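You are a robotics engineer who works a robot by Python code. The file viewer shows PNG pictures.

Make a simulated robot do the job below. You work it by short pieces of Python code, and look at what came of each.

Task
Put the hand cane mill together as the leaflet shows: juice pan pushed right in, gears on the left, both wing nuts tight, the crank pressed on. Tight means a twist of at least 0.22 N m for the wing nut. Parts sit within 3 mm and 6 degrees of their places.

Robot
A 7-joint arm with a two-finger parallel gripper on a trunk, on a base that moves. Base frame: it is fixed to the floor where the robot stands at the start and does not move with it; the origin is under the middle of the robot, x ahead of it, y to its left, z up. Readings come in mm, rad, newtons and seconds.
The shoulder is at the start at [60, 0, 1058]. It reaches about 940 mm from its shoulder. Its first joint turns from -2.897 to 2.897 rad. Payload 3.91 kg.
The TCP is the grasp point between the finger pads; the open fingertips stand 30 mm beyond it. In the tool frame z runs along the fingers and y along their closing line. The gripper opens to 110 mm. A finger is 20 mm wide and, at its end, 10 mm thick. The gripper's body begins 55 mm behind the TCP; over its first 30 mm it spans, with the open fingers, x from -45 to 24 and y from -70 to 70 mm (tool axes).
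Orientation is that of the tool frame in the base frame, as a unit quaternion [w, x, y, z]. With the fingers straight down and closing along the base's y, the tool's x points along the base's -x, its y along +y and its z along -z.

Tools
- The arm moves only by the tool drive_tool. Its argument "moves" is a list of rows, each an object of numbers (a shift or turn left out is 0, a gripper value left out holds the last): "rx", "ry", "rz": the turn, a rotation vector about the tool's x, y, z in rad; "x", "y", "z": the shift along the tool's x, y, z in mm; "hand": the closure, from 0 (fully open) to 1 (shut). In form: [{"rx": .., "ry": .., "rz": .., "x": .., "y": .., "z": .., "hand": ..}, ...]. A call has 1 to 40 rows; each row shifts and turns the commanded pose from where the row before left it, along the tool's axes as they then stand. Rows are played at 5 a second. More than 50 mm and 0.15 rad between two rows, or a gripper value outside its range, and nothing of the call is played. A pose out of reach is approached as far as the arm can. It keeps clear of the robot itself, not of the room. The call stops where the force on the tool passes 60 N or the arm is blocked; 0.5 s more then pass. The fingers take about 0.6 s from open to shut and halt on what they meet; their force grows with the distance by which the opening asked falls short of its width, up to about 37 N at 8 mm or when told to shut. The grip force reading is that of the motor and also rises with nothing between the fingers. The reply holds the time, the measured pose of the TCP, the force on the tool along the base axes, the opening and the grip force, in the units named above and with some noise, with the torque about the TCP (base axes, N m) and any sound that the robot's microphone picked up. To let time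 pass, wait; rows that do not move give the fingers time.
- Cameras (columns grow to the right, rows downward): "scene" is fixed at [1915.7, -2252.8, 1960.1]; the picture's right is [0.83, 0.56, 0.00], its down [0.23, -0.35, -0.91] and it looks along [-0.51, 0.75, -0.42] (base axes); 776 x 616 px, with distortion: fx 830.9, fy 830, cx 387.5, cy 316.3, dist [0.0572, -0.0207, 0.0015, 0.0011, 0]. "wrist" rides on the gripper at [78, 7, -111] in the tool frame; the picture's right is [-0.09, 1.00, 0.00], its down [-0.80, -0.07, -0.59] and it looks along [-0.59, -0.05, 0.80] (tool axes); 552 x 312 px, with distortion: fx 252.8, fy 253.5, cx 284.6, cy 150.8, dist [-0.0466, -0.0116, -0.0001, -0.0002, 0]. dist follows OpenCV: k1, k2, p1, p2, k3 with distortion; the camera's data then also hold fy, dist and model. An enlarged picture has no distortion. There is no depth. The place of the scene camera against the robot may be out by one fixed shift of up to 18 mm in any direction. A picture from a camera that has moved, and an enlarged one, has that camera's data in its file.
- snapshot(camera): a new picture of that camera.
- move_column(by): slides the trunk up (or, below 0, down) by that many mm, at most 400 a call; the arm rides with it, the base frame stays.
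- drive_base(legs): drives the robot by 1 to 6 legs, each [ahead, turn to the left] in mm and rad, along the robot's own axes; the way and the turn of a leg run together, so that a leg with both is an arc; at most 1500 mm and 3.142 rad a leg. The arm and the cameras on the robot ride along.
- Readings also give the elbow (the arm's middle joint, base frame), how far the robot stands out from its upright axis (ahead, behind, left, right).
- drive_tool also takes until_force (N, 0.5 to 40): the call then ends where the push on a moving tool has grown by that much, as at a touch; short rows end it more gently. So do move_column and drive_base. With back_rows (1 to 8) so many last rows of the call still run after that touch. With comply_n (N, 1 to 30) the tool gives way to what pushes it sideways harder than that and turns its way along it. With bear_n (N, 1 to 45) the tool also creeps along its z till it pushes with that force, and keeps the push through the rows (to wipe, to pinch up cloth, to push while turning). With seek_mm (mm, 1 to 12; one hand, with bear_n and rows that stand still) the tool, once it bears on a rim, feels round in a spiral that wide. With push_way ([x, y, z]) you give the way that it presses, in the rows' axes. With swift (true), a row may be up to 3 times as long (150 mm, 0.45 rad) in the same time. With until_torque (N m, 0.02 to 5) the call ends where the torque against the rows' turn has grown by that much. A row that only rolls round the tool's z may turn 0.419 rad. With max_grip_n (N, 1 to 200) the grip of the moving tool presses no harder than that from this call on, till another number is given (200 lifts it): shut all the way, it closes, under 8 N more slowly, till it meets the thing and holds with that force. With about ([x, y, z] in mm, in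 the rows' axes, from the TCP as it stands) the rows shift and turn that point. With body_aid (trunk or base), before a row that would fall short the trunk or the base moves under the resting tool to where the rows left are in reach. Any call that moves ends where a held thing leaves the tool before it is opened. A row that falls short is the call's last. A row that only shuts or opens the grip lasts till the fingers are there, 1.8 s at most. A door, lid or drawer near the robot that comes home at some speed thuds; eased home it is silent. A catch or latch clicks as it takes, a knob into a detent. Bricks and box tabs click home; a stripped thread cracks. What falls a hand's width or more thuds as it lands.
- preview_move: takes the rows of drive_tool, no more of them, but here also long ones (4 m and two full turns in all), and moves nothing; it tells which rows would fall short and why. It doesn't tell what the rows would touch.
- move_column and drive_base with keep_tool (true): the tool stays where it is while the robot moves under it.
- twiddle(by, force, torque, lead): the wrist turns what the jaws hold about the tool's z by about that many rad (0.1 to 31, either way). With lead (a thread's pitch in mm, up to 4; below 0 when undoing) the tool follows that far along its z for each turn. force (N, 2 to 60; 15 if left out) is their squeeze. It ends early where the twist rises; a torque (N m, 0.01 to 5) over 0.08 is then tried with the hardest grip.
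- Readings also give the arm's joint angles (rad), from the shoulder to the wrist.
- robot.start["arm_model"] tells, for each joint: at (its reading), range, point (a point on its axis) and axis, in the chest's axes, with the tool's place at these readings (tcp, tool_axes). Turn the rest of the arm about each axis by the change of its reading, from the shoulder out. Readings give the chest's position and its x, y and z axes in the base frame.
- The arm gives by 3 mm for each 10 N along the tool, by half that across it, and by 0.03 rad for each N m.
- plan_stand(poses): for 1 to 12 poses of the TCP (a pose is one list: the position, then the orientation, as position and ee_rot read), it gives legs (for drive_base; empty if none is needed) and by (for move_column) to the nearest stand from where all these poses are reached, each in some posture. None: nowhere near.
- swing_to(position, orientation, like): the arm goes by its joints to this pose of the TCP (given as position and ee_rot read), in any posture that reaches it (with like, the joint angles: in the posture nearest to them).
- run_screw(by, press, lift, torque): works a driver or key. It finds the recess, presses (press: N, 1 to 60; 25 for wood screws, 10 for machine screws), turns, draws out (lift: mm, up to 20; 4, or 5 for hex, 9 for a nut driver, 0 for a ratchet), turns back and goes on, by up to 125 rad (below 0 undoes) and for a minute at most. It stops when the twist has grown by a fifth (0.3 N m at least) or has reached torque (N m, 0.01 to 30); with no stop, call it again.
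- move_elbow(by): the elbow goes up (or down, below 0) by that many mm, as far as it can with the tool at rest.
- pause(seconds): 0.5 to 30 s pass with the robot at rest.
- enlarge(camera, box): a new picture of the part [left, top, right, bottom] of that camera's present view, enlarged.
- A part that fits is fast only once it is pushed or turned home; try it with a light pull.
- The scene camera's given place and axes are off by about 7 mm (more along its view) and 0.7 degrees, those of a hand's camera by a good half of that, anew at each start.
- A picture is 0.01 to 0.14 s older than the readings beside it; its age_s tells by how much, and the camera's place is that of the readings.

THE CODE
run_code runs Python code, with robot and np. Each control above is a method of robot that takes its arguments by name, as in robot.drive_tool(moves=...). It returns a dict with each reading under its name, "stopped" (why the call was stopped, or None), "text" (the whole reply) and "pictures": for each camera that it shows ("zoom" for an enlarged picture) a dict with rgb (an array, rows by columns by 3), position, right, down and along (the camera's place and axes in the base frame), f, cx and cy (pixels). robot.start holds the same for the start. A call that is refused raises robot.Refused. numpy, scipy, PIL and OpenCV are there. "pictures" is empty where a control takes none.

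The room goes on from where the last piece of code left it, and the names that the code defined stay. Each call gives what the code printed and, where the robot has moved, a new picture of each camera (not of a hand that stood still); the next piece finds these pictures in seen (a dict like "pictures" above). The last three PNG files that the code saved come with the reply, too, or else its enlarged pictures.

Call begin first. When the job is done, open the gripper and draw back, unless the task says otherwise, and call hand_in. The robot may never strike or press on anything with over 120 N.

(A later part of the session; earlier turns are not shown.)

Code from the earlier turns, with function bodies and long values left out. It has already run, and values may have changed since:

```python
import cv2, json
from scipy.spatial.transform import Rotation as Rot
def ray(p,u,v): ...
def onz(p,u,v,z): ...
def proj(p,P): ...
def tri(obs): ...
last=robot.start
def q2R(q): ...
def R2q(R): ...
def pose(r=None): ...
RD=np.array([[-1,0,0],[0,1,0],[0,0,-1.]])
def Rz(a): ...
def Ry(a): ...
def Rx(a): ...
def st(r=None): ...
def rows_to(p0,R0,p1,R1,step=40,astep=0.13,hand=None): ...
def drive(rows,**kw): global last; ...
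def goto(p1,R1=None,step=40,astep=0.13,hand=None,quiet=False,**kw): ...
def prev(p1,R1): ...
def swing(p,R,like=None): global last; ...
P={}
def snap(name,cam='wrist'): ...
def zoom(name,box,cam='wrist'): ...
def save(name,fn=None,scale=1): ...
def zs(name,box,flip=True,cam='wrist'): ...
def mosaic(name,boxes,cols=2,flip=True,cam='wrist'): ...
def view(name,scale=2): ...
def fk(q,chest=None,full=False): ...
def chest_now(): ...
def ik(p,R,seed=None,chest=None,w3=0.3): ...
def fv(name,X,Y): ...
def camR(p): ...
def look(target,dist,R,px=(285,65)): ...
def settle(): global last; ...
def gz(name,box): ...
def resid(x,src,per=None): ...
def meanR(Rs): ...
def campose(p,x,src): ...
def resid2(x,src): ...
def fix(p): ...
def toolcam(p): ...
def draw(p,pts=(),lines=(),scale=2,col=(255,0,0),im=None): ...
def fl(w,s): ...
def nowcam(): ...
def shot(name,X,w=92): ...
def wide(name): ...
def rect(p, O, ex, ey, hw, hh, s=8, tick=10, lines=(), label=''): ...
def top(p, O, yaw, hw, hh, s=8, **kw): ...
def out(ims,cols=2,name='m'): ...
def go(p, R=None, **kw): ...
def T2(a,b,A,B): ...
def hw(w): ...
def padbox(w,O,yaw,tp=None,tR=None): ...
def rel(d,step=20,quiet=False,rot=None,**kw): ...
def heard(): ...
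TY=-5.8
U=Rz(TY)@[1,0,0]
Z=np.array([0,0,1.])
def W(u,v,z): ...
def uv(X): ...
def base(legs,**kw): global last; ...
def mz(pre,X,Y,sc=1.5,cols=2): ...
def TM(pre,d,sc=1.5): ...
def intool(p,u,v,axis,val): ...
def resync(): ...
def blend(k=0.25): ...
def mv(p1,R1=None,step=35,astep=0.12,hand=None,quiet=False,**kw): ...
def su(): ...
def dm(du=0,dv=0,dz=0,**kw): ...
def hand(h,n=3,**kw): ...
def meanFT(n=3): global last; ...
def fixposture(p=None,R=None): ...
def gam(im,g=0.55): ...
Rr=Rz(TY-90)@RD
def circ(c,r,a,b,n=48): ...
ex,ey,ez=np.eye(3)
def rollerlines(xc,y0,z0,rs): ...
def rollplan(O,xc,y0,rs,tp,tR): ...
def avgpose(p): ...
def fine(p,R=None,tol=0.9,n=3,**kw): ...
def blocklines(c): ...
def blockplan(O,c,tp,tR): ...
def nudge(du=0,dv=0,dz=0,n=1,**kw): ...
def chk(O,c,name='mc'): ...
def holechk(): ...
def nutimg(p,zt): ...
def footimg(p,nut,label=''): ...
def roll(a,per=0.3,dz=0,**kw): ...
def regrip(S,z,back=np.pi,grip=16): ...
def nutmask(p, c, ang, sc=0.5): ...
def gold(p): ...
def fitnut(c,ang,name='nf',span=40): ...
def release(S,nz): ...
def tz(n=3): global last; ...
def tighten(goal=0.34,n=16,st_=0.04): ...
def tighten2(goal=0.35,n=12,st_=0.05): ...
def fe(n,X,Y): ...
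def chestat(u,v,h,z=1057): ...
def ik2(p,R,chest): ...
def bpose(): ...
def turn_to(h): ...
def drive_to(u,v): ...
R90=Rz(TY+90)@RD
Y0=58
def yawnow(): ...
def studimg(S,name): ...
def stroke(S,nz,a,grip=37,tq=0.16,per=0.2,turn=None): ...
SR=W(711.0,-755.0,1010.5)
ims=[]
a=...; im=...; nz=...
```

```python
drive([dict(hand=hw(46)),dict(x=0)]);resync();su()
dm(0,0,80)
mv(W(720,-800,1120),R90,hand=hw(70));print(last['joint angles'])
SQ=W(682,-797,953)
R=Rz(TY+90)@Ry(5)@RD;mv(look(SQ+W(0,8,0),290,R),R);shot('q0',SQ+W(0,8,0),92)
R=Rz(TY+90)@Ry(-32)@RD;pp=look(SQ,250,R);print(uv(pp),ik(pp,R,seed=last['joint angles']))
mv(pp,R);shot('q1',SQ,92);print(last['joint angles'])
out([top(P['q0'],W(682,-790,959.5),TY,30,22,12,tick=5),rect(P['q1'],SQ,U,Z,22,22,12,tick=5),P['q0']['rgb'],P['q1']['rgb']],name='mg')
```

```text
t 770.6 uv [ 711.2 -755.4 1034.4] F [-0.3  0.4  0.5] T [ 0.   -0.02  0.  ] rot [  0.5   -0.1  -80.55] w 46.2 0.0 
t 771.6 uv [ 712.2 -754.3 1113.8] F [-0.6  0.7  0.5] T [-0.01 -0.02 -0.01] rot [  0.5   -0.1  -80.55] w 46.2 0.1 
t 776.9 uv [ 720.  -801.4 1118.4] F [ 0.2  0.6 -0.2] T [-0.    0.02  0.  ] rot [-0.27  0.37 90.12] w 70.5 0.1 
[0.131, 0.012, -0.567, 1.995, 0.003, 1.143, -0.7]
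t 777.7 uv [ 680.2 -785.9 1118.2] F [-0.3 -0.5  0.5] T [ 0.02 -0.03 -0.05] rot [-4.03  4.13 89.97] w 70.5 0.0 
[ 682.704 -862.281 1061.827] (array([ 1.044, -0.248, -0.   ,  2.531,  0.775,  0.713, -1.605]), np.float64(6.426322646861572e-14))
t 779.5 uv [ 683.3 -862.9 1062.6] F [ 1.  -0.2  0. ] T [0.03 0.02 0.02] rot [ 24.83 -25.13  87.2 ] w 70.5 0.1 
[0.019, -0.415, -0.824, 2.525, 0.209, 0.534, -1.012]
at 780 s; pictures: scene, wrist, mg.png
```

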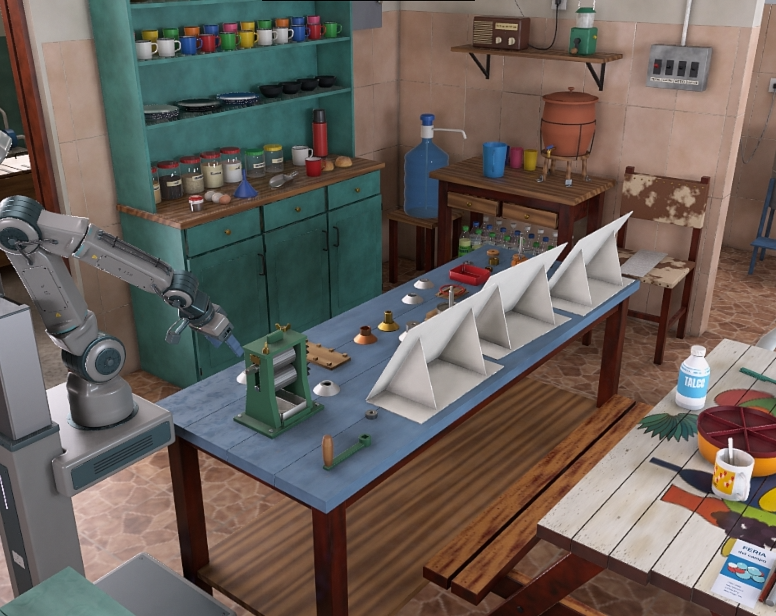

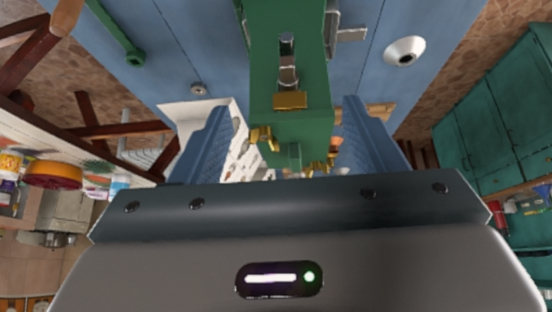

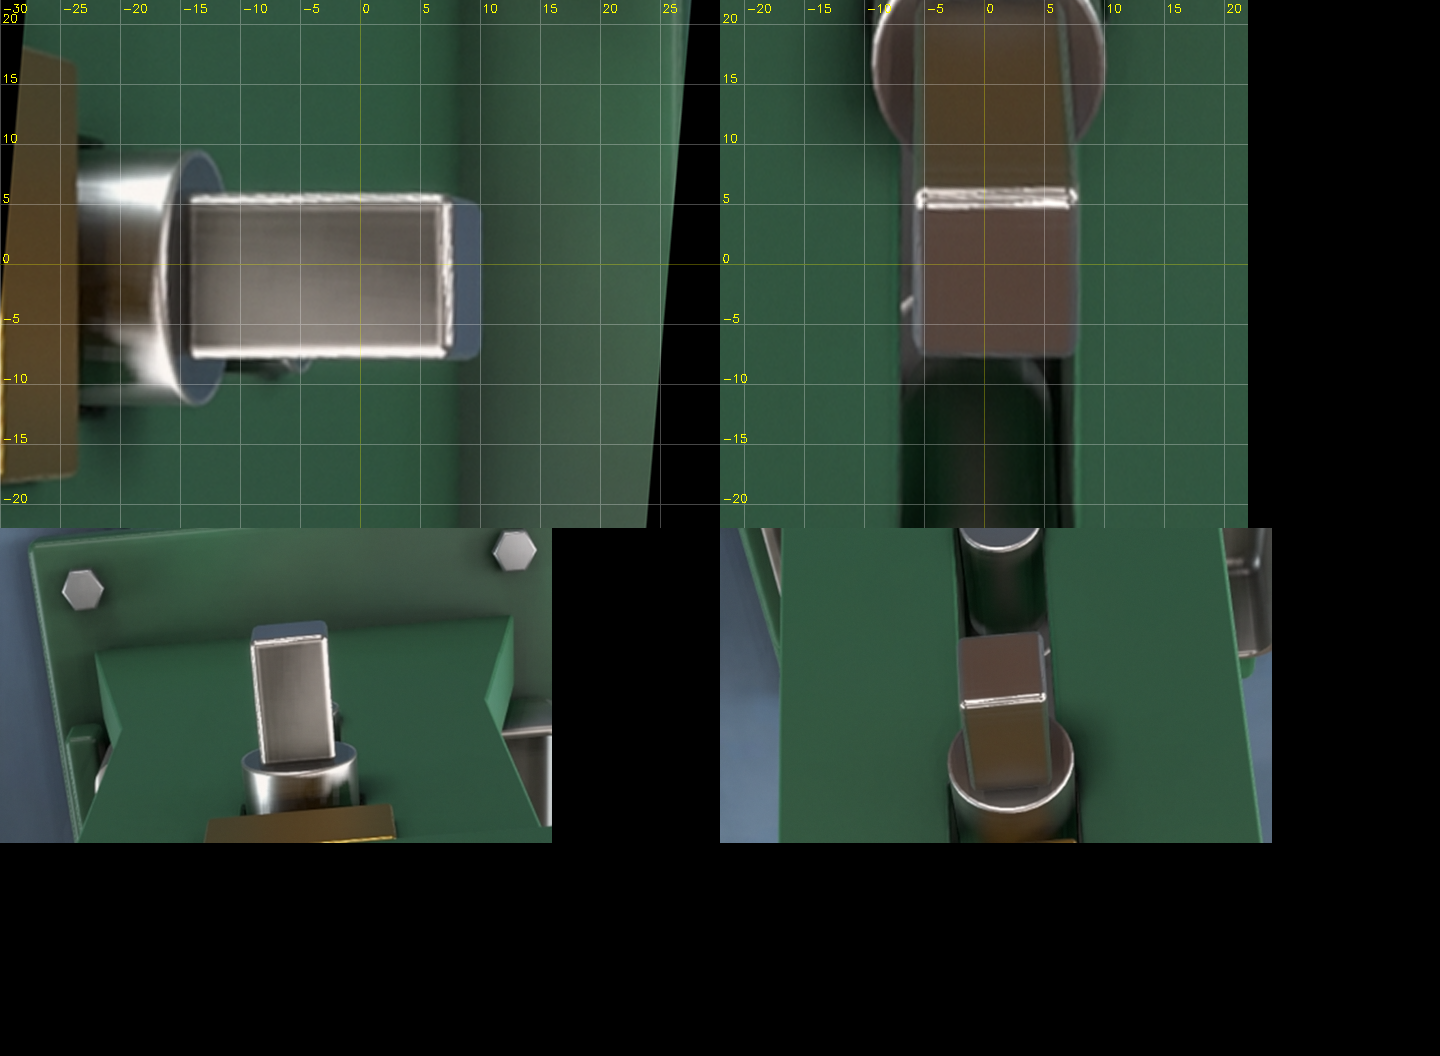

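```python
mv(W(720,-830,1130),R90)
mv(W(870,-740,1080),Rz(TY)@RD)
mv(W(945,-680,1000),Rr,hand=hw(52));print(last['joint angles'],uv(last['elbow']))
HB=W(956.3,-660.7,800)
shot('k1',W(955,-700,795),200)
mv(W(956,-661,885),Rr,step=20,until_force=8);print(last['joint angles'],uv(last['elbow']))
shot('k2',HB,110)
out([top(P['k1'],W(955,-700,800),TY,70,40,7),top(P['k2'],HB,TY,40,40,7,tick=5,lines=padbox(last['grip_width'],HB,TY,*avgpose(P['k2']))),P['k0']['rgb'],P['k2']['rgb']],name='mg')
zs('s1',[300,370,420,480],False,'scene')
```

```text
t 781.1 uv [ 720.5 -827.9 1130.2] F [ 0.6 -0.2  0.3] T [0.01 0.01 0.01] rot [-0.51 -0.03 89.56] w 70.5 0.0 
t 784.4 uv [ 871.5 -740.7 1077.2] F [ 0.8 -0.1  0.7] T [ 0.02 -0.02  0.03] rot [ 0.01 -0.23  0.07] w 70.5 0.0 
t 787.5 uv [ 944.4 -679.1  998.4] F [ 0.3  0.2 -0.5] T [-0.01 -0.   -0.01] rot [ -0.39   0.23 -89.88] w 52.1 0.1 
[0.351, 0.946, -0.979, 1.246, 0.768, 1.333, 1.847] [ 618.787 -798.757 1261.4  ]
t 792.5 uv [ 955.  -661.5  883.2] F [-0.3  0.4 -1.1] T [-0.01  0.02 -0.03] rot [ -0.39   0.23 -89.63] w 52.1 0.0 
[0.389, 1.121, -0.895, 1.234, 0.867, 1.18, 1.824] [ 639.375 -773.849 1203.5  ]
s1 (616, 776, 3)
at 793 s; pictures: scene, wrist, mg.png, s1.png
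```

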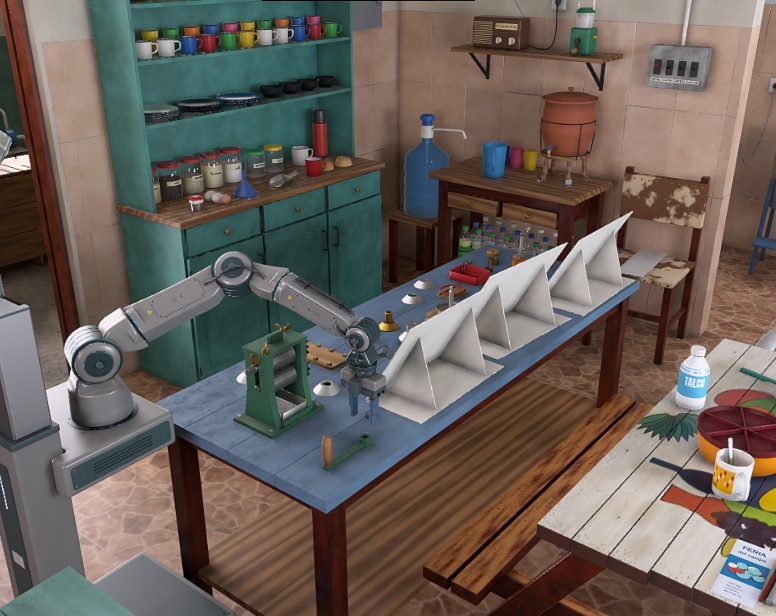

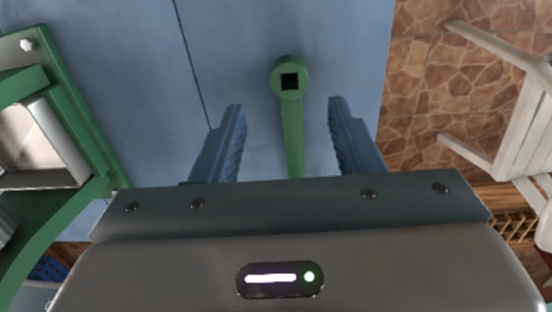

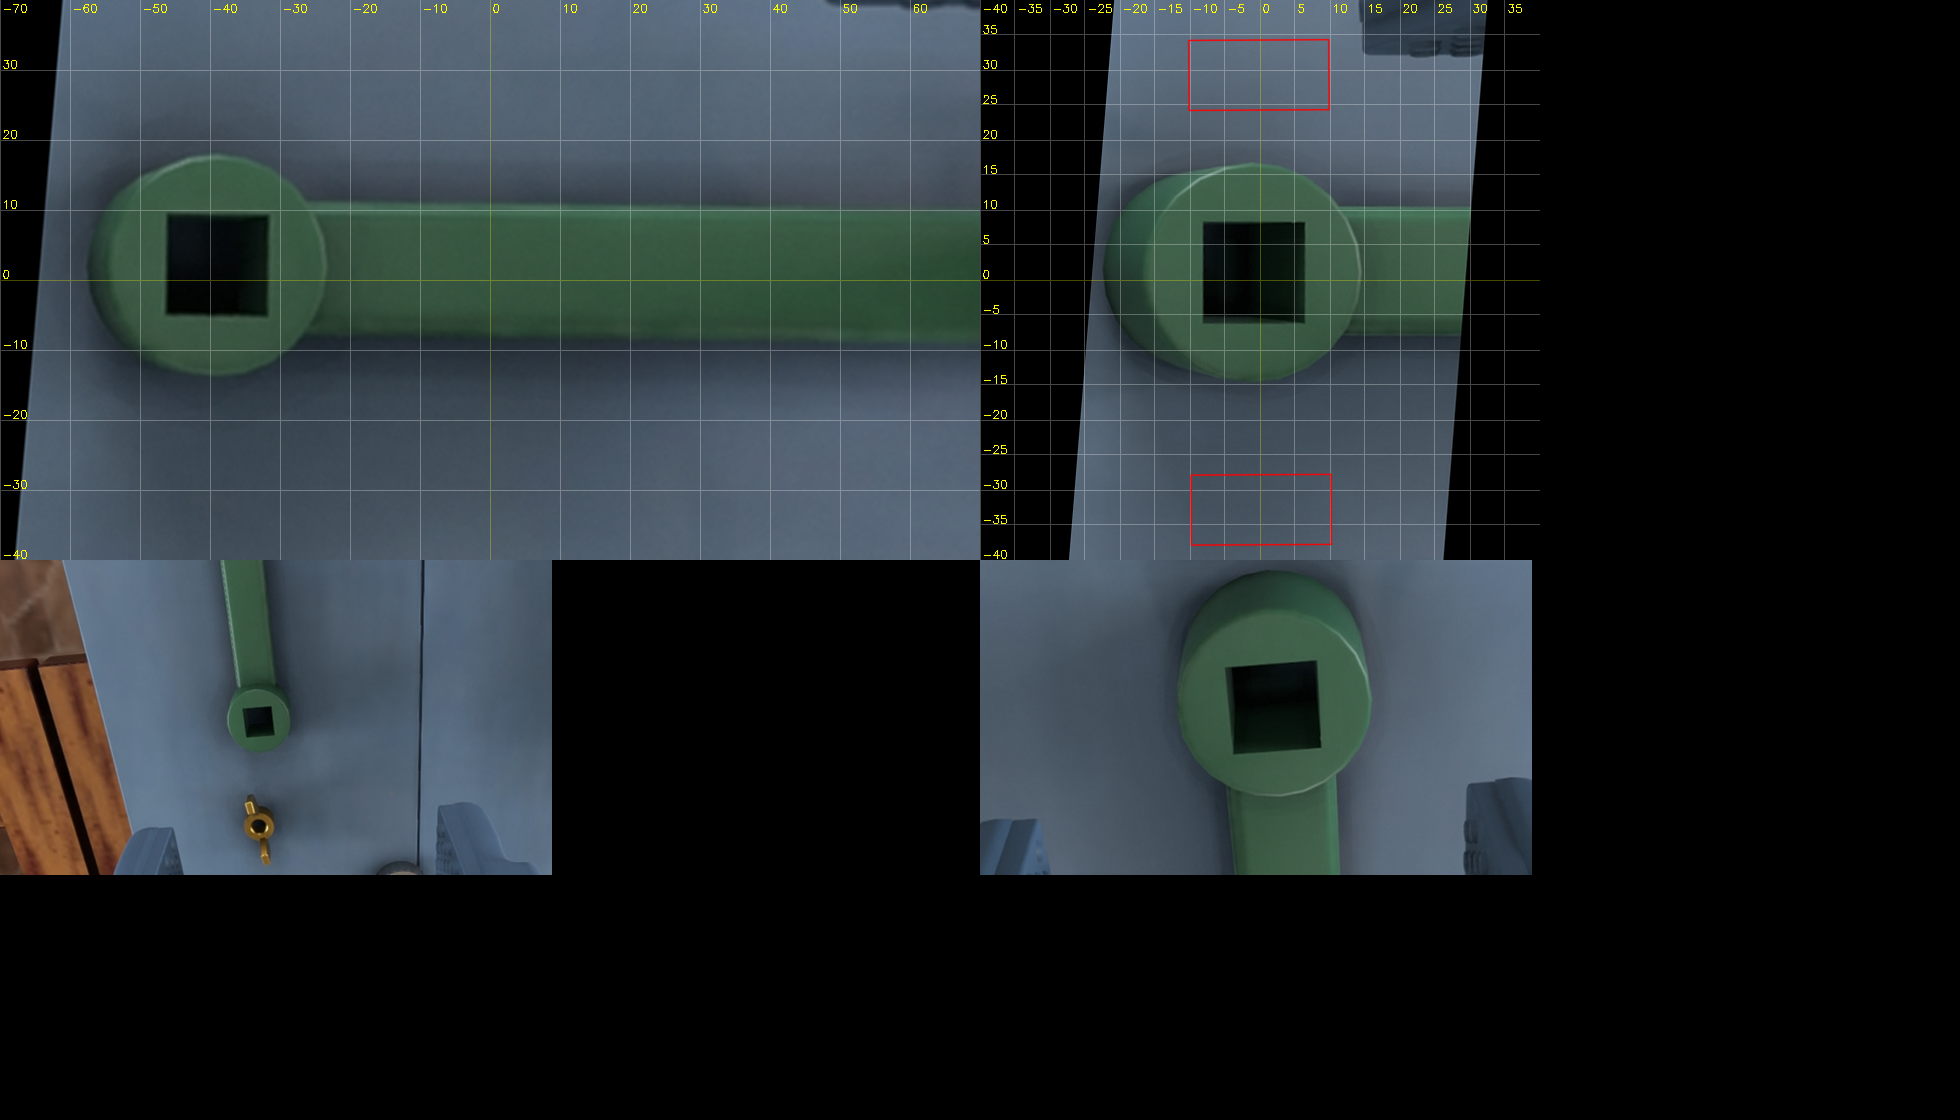

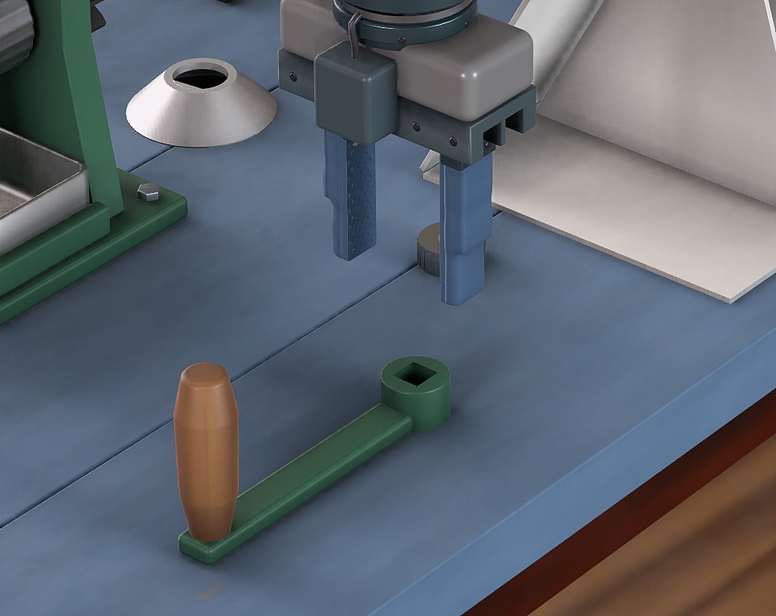

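```python
Rk=Rz(TY-90.4)@RD
G=W(957.3,-660.4,814)
mv(G+[0,0,30],Rk,step=12,until_force=6)
mv(G,Rk,step=8,until_force=5);fine(G,Rk,n=2,tol=1.2);print(uv(last['elbow']))
hand(1,4,max_grip_n=200);gzp=pose()[0][2]
shot('k3',pose()[0]+W(0,-12,-18),150)
dm(0,0,25,step=8);meanFT(1)
shot('k4',pose()[0]+W(0,-12,-18),150)
out([P['k3']['rgb'],P['k4']['rgb']],name='mg')
zs('s1',[300,370,420,480],False,'scene')
```

```text
t 794.5 uv [ 956.5 -660.7  840.9] F [-0.2  0.3 -0.5] T [ 0.02  0.01 -0.01] rot [  0.01  -0.25 -90.52] w 52.1 0.1 
t 796.0 uv [ 957.  -661.9  812.9] F [-0.3  0.8 -0.8] T [0.01 0.   0.01] rot [ -0.12  -0.13 -90.52] w 52.1 0.1 
t 797.1 uv [ 956.  -660.7  814. ] F [-0.  -0.5 -0.1] T [-0.01  0.01  0.03] rot [ -0.02   0.38 -90.04] w 52.1 0.0 
[ 653.222 -764.703 1163.2  ]
t 798.2 uv [ 956.  -660.5  813.8] F [-1.  -0.3 -0.7] T [ 0.   -0.03  0.02] rot [ -0.15   0.5  -90.04] w 30.9 37.1 
t 799.6 uv [ 957.  -660.1  838.6] F [ 0.   0.7 -2. ] T [ 0.12  0.01 -0.03] rot [ -0.15   0.38 -90.04] w 30.9 36.8 
mean F [-0.28 -0.13 -1.7 ] T [ 0.15   0.005 -0.03 ] at [ 957.  -660.   838.3]
s1 (616, 776, 3)
at 800 s; pictures: scene, wrist, mg.png, s1.png
```

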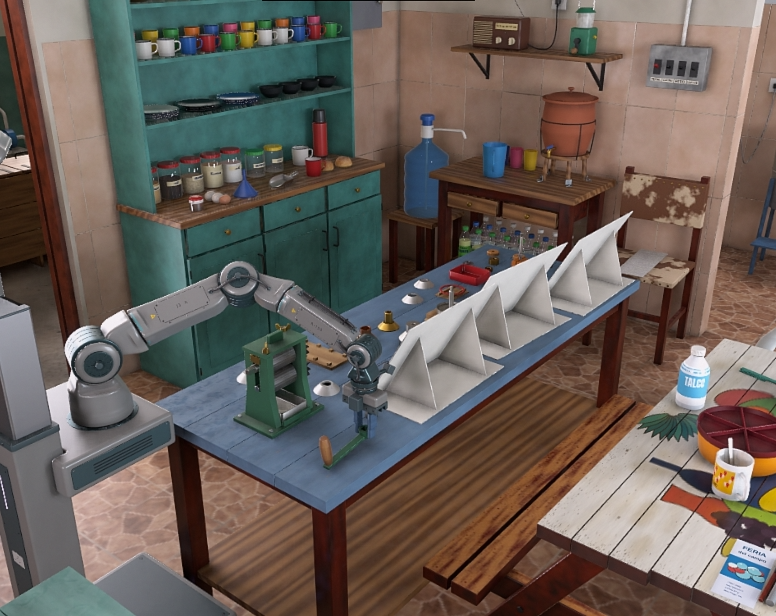

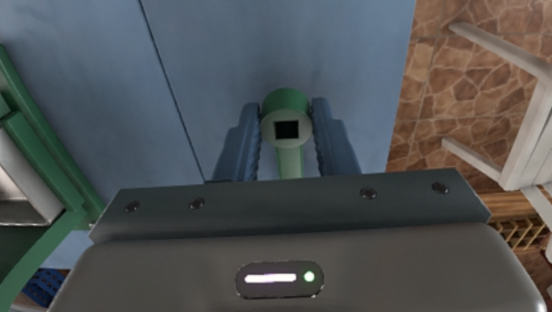

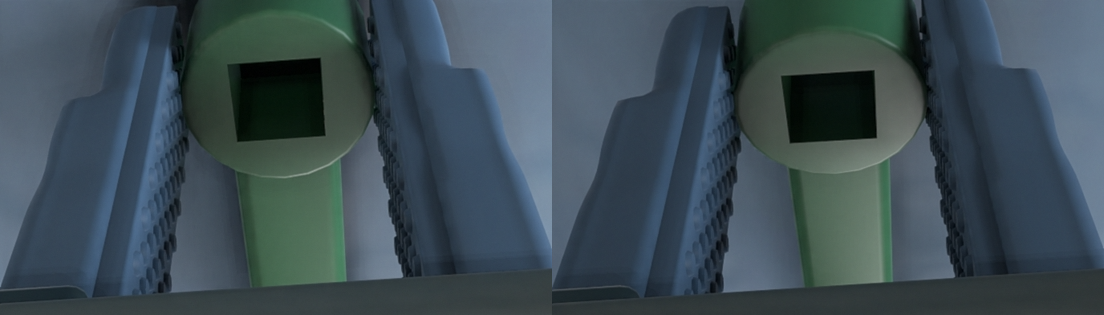

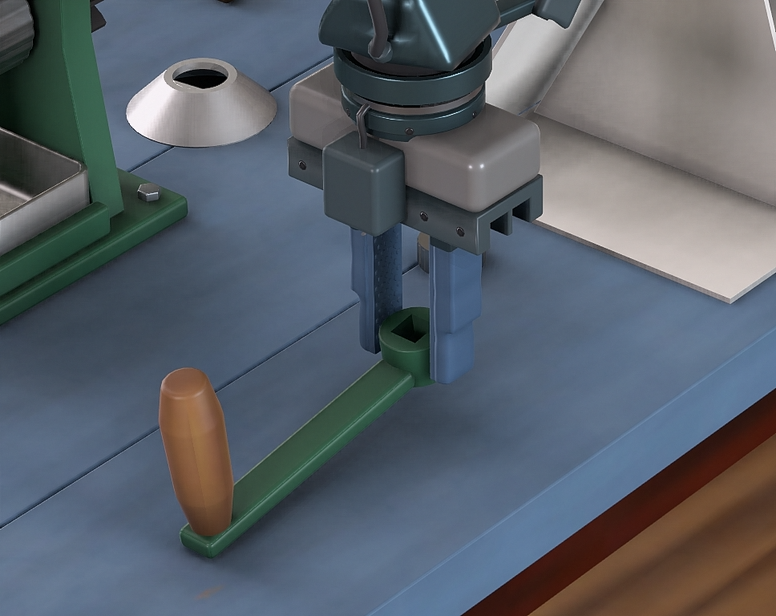

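```python
mv(W(957.2,-660.6,816),Rk,step=4,until_force=8)
nudge(0,0,-2,n=2,until_force=5)
hand(hw(50),2);resync()
mv(W(957,-661,900),Rk,step=20)
mv(W(955,-745,960),Rk)
shot('k5',W(955,-740,790),230)
out([top(P['k5'],W(955,-730,788),TY,100,35,8)],name='mg')
```

```text
t 801.6 uv [ 957.2 -659.7  816.8] F [-0.7  0.5 -0.9] T [-0.12  0.01  0.06] rot [ -0.36  -0.4  -90.52] w 30.9 37.1 
t 802.3 uv [ 955.6 -659.4  815.1] F [0.5 0.2 1. ] T [-0.16  0.04  0.02] rot [ -0.36  -0.4  -90.36] w 30.9 36.9 
t 803.1 uv [ 957.4 -659.9  814.4] F [0.3 0.4 0. ] T [-0.05 -0.02 -0.03] rot [  0.25   0.14 -90.69] w 50.3 0.1 
t 804.7 uv [ 957.9 -661.1  899.2] F [-0.1  0.2  0. ] T [ 0.02  0.02 -0.02] rot [ -0.14   0.25 -90.11] w 50.3 0.0 
t 805.8 uv [ 952.5 -746.1  956.3] F [-0.4 -0.9  0.4] T [-0.01 -0.01  0.03] rot [ -0.14   0.25 -90.04] w 50.3 0.1
at 806 s; pictures: scene, wrist, mg.png
```

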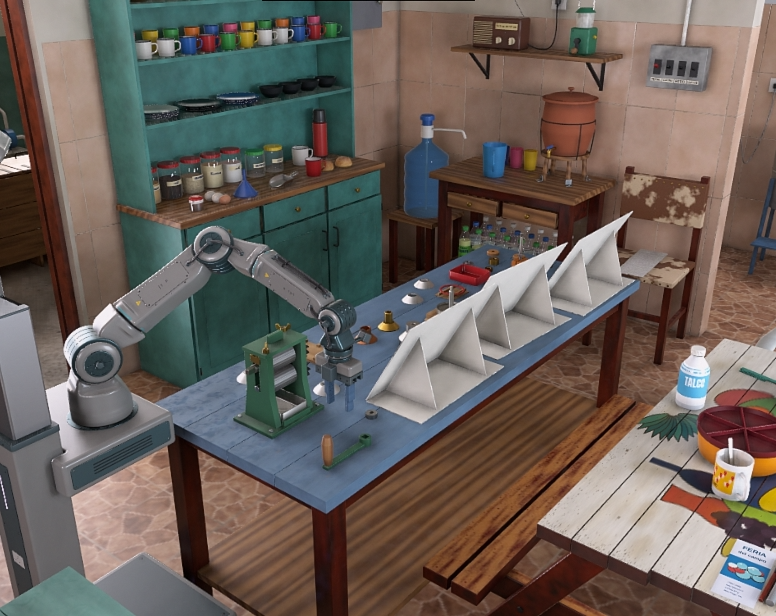

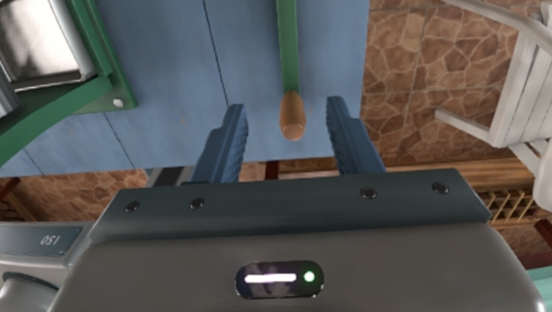

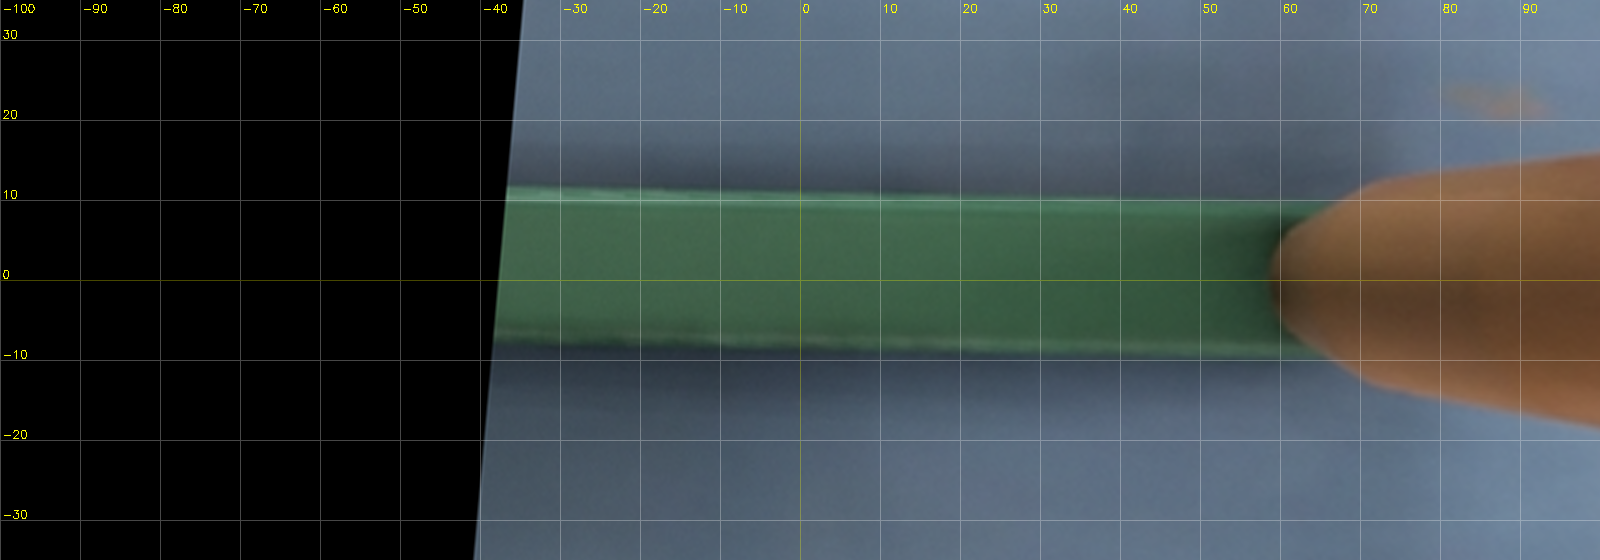

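```python
Rk=Rz(TY-91.2)@RD
mv(W(945,-720,1060),Rk)
q,e=ik(W(945,-720,1060),Rk,seed=[0.8,0.6,0,1.3,0,1.2,2.3]);print(q,e)
swing(W(945,-720,1060),Rk,like=[float(x) for x in q]);resync();print(uv(last['elbow']))
G=W(957.6,-660.4,812.8);PV=W(954.6,-806.5,780.4);AX=Rz(TY-1.2)@ex
def pivot(th,G=G,R=Rk):
    Q=Rot.from_rotvec(AX*np.radians(th)).as_matrix();return PV+Q@(G-PV),Q@R
qq=q
for th in (0,15,30,45,60,70,90):
    p,R=pivot(th);qq,e=ik(p,R,seed=qq);print(th,uv(p).round(),qq.round(2),round(e,2),uv(fk(qq,full=True)[2][3]).round())
```

```text
t 806.8 uv [ 941.6 -721.2 1058.1] F [ 1.2 -0.4  0.5] T [ 0.03  0.04 -0.02] rot [ -0.1   -0.52 -91.01] w 50.3 0.1 
[ 0.9    0.614 -0.     1.296 -0.     1.231  2.264] 8.957569515738421e-14
t 809.1 pos [868.3, -810.9, 1060.5] q [-0.001, 0.75, 0.662, -0.002] F [-0.4, 0.1, -0.6] T [0.03, 0.0, -0.02] w 50.3 gf 0.1 stop None
[0.869, 0.616, -0.052, 1.293, 0.035, 1.234, 2.243] [577.1, -991.6, 1346.0]
[ 674.353 -928.204 1346.   ]
0 [ 958. -660.  813.] [0.84 1.05 0.   1.22 0.   0.88 2.32] 0.0 [ 740. -856. 1213.]
15 [ 957. -674.  850.] [0.92 0.9  0.   1.45 0.34 0.66 1.99] 0.0 [ 736. -895. 1264.]
30 [ 957. -696.  882.] [1.02 0.79 0.   1.63 0.85 0.59 1.45] 0.0 [ 734. -934. 1297.]
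45 [ 956. -726.  907.] [1.14 0.74 0.   1.77 1.32 0.72 0.94] 0.0 [ 738. -970. 1312.]
60 [ 955. -762.  923.] [1.26 0.75 0.   1.87 1.56 0.96 0.62] 0.0 [  753. -1002.  1310.]
70 [ 955. -787.  929.] [1.34 0.79 0.   1.9  1.64 1.15 0.48] 0.0 [  769. -1022.  1298.]
90 [ 954. -839.  927.] [1.48 0.94 0.   1.89 1.68 1.54 0.3 ] 0.0 [  809. -1057.  1249.]
at 809 s; pictures: scene, wrist
```

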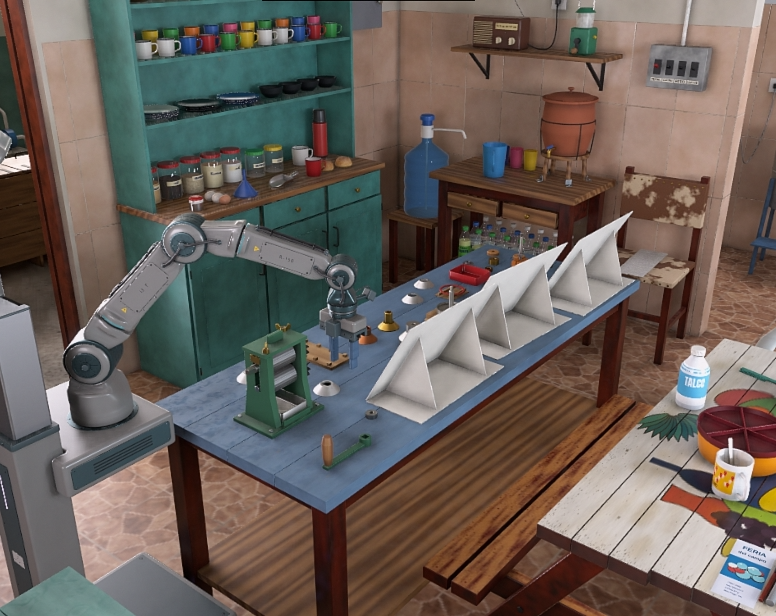

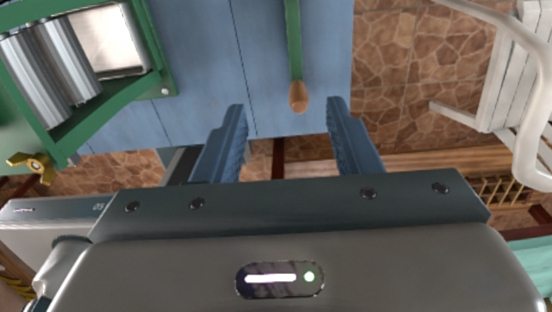

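```python
mv(W(957.5,-661,950),Rk);mv(W(957.5,-660.5,865),Rk,step=20,until_force=8)
HB=W(957.5,-660.4,799)
shot('k2',HB,110)
out([top(P['k2'],HB,TY-1.2,40,40,8,tick=5,lines=padbox(last['grip_width'],HB,TY-1.2,*avgpose(P['k2'])))],name='mg')
```

```text
t 810.4 uv [ 956.4 -661.3  948.7] F [-0.2  0.5  0.2] T [-0.    0.01 -0.04] rot [  0.27  -0.37 -91.42] w 50.3 0.1 
t 814.2 uv [ 956.  -663.5  865.9] F [ 0.2 -0.1 -0.3] T [ 0.02 -0.02 -0.01] rot [  0.27  -0.37 -91.42] w 50.3 0.2
at 814 s; pictures: scene, wrist, mg.png
```

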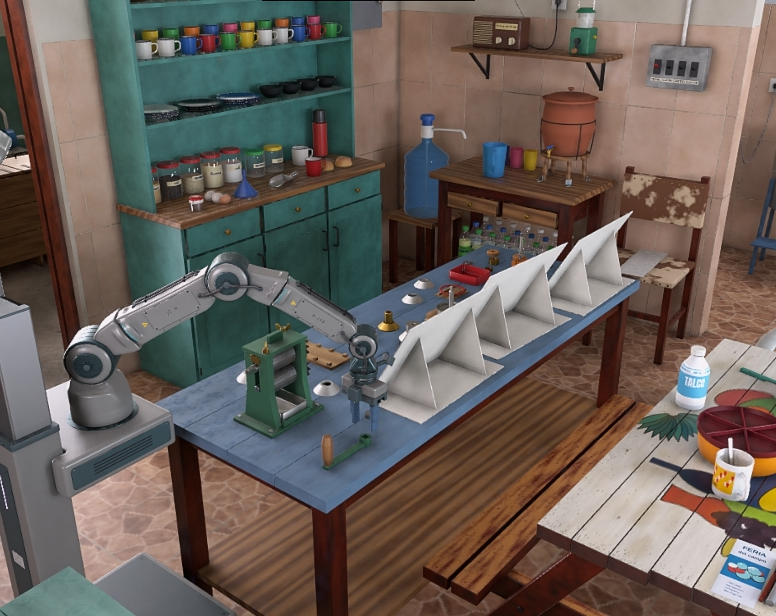

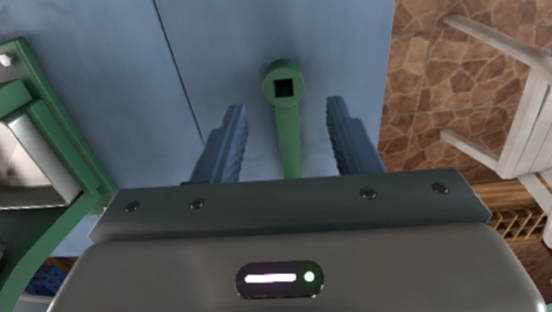

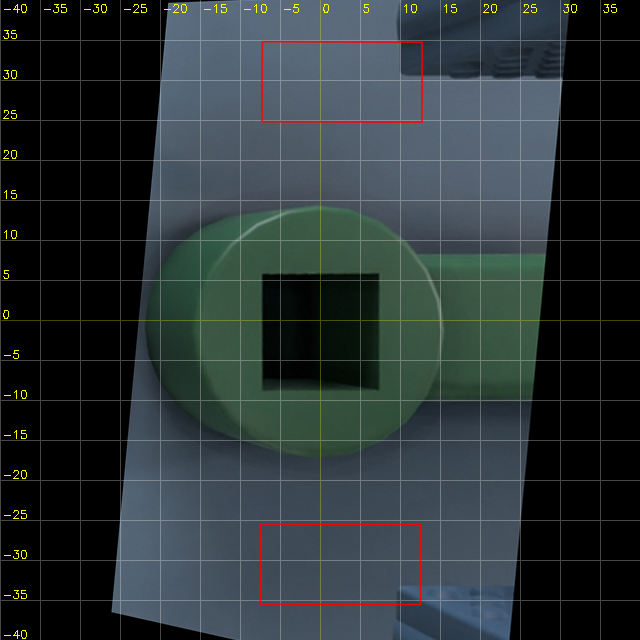

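```python
import inspect
su()
print(PV, uv(PV), AX)
```

```text
t 814.2 uv [ 956.  -663.5  865.9] F [ 0.2 -0.1 -0.3] T [ 0.02 -0.02 -0.01] rot [  0.27  -0.37 -91.42] w 50.3 0.2 
[ 868.211 -898.84   780.4  ] [ 954.6 -806.5  780.4] [ 0.993 -0.122  0.   ]
at 814 s; pictures: none, as the robot has not moved
```

```python
p=wide('k0')
print(uv(last['chest position']), last['joint angles'], last['elbow'])
im=top(p,W(956,-720,799),TY+90,60,110,s=4)
out([cv2.resize(p['rgb'],None,fx=2,fy=2),im],2,'m')
zs('sc',[200,290,440,490],False,'scene')
```

```text
[  481.174 -1149.961  1057.3  ] [0.817, 0.958, -0.045, 1.237, 0.04, 0.944, 2.302] [634.3, -931.9, 1242.2]
sc (616, 776, 3)
at 814 s; pictures: sc.png
```

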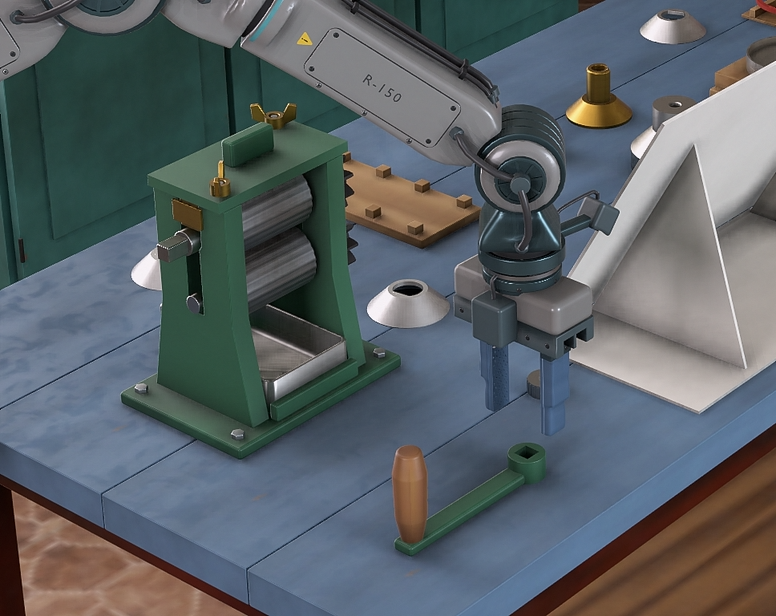

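View m.png

```text
The path m.png is not an absolute path, it should start with `/`. Maybe you meant /m.png?
```

```python
p=P['k0']
im=top(p,W(956,-720,799),TY+90,60,110,s=3)
out([cv2.resize(p['rgb'],None,fx=2,fy=2),im],2,'m')
```

```text
at 814 s; pictures: none, as the robot has not moved
```

```python
p=P['k0']
im=top(p,W(956,-720,799),TY+90,60,110,s=3)
out([cv2.resize(p['rgb'],None,fx=1.7,fy=1.7),im],2,'m')
```

```text
at 814 s; pictures: m.png
```

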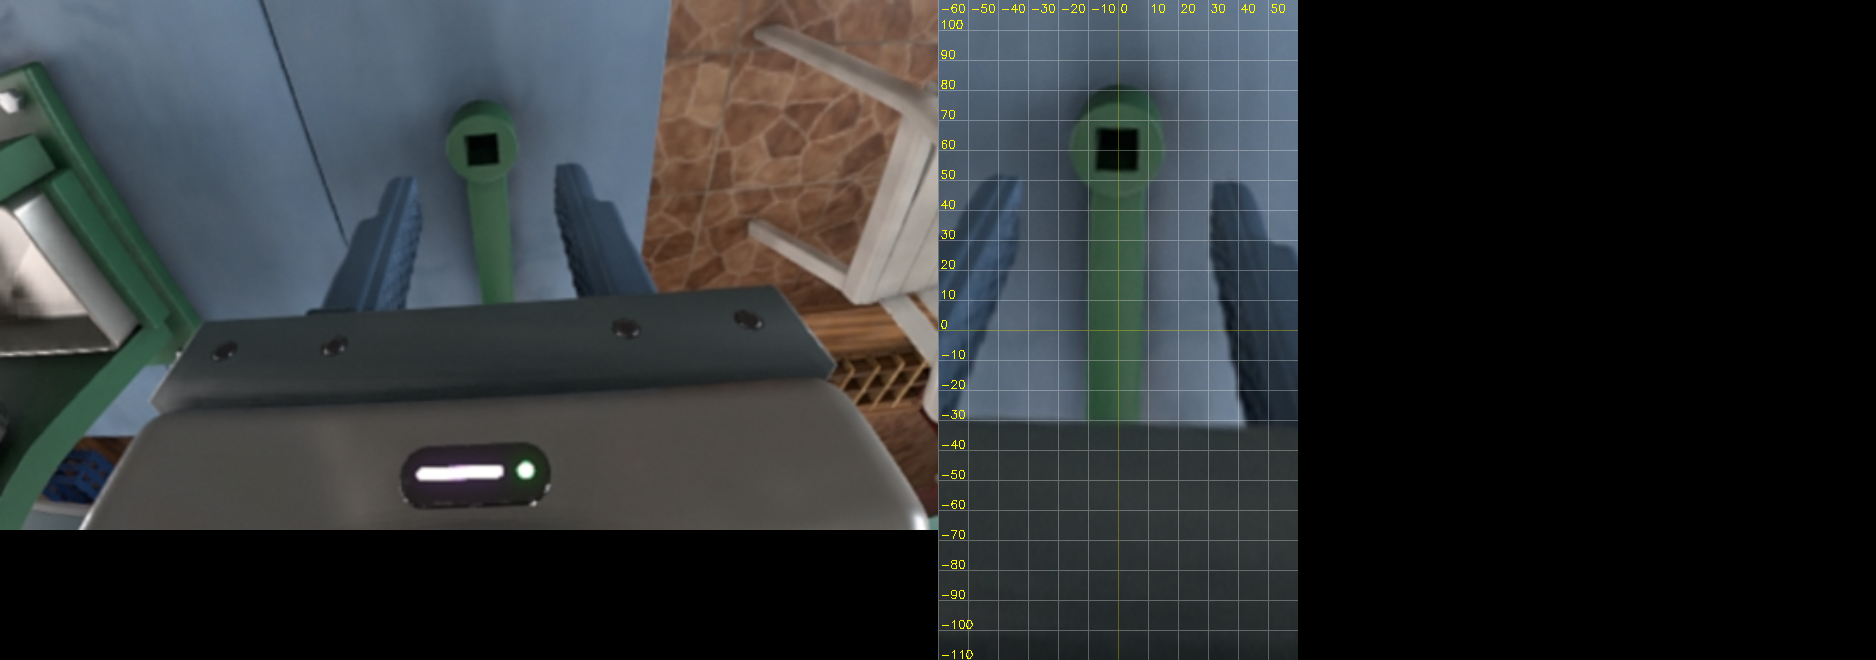

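```python
resync()
G=W(955.9,-660.2,812.8)
mv(G+[0,0,22],Rk,step=20)
fine(G+[0,0,22],Rk)
mv(G+[0,0,1],Rk,step=6,until_force=8)
fine(G,Rk)
p=shot('k1',W(955.9,-660.2,799),140)
out([top(p,W(955.9,-660.2,799),TY+90,35,35,s=10,tick=5),p['rgb']],2,'m')
```

```text
t 814.9 uv [ 957.2 -658.2  833.2] F [-0.4  0.3 -0.1] T [ 0.03 -0.01  0.02] rot [  0.24   0.27 -90.69] w 50.3 0.2 
t 816.6 uv [ 956.7 -660.7  834.2] F [-0.1  0.4 -0.7] T [-0.03 -0.02  0.02] rot [ -0.14   0.25 -91.01] w 50.3 0.1 
t 817.8 uv [ 956.6 -659.8  812.3] F [-0.8  0.3 -0.2] T [ 0.01 -0.01  0.03] rot [ -0.13  -0.01 -91.01] w 50.3 0.1 
t 818.3 uv [ 956.4 -660.1  812.6] F [ 0.1  0.1 -0.3] T [-0.03 -0.03 -0.01] rot [ -0.13  -0.01 -91.01] w 50.3 0.0
at 818 s; pictures: scene, wrist, m.png
```

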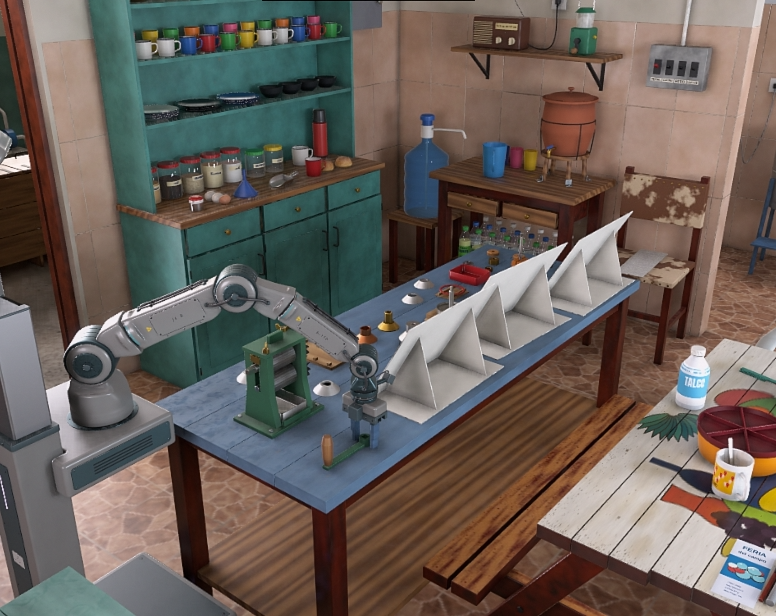

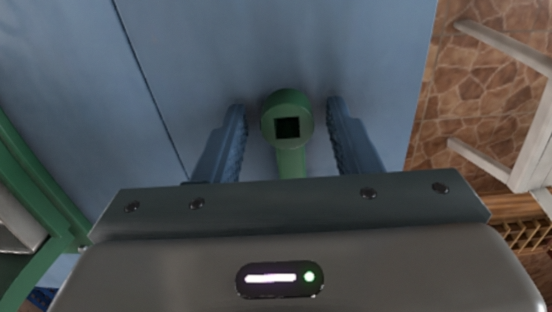

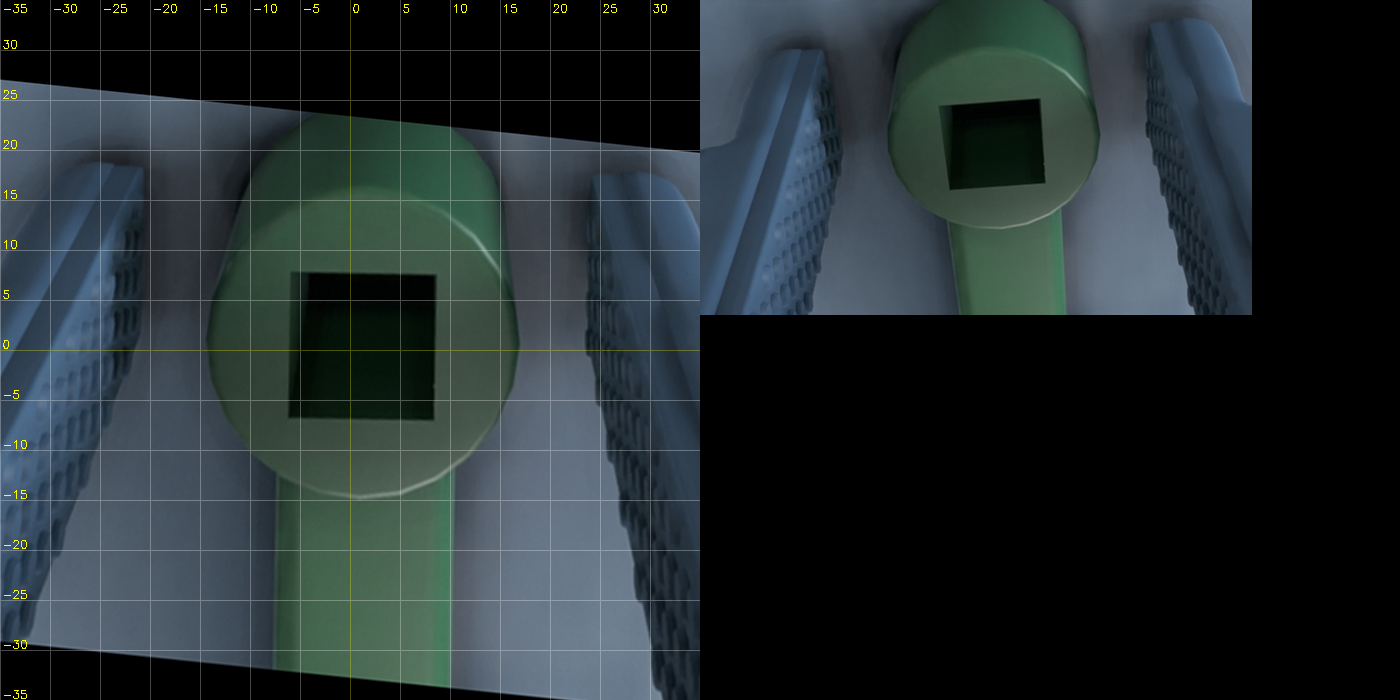

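```python
hand(hw(36),2,max_grip_n=200)
hand(1,4,max_grip_n=200)
p=shot('k2',W(956.5,-660.2,799),140)
def tv(p,zt,hw_=35,s=10):
    # view of tool-frame plane z_t=zt: right = +y_t, up=+x_t
    return rect(toolcam(p),[0,0,zt],[0,1,0],[1,0,0],hw_,hw_,s,tick=5)
out([tv(p,13.6),p['rgb']],2,'m')
meanFT(2)
```

```text
t 819.1 uv [ 957.3 -661.6  814.2] F [ 0.   0.7 -0.9] T [ 0.01  0.01 -0.03] rot [ -0.13  -0.01 -91.01] w 36.3 0.1 
t 820.3 uv [ 957.4 -661.5  814.1] F [0.1 0.5 0.7] T [-0.21 -0.03  0.01] rot [ -0.13  -0.01 -91.01] w 31.4 37.6 
mean F [-0.23  0.1   0.16] T [ 0.179 -0.027  0.02 ] at [ 957.4 -661.6  814.1]
at 821 s; pictures: scene, wrist, m.png
```

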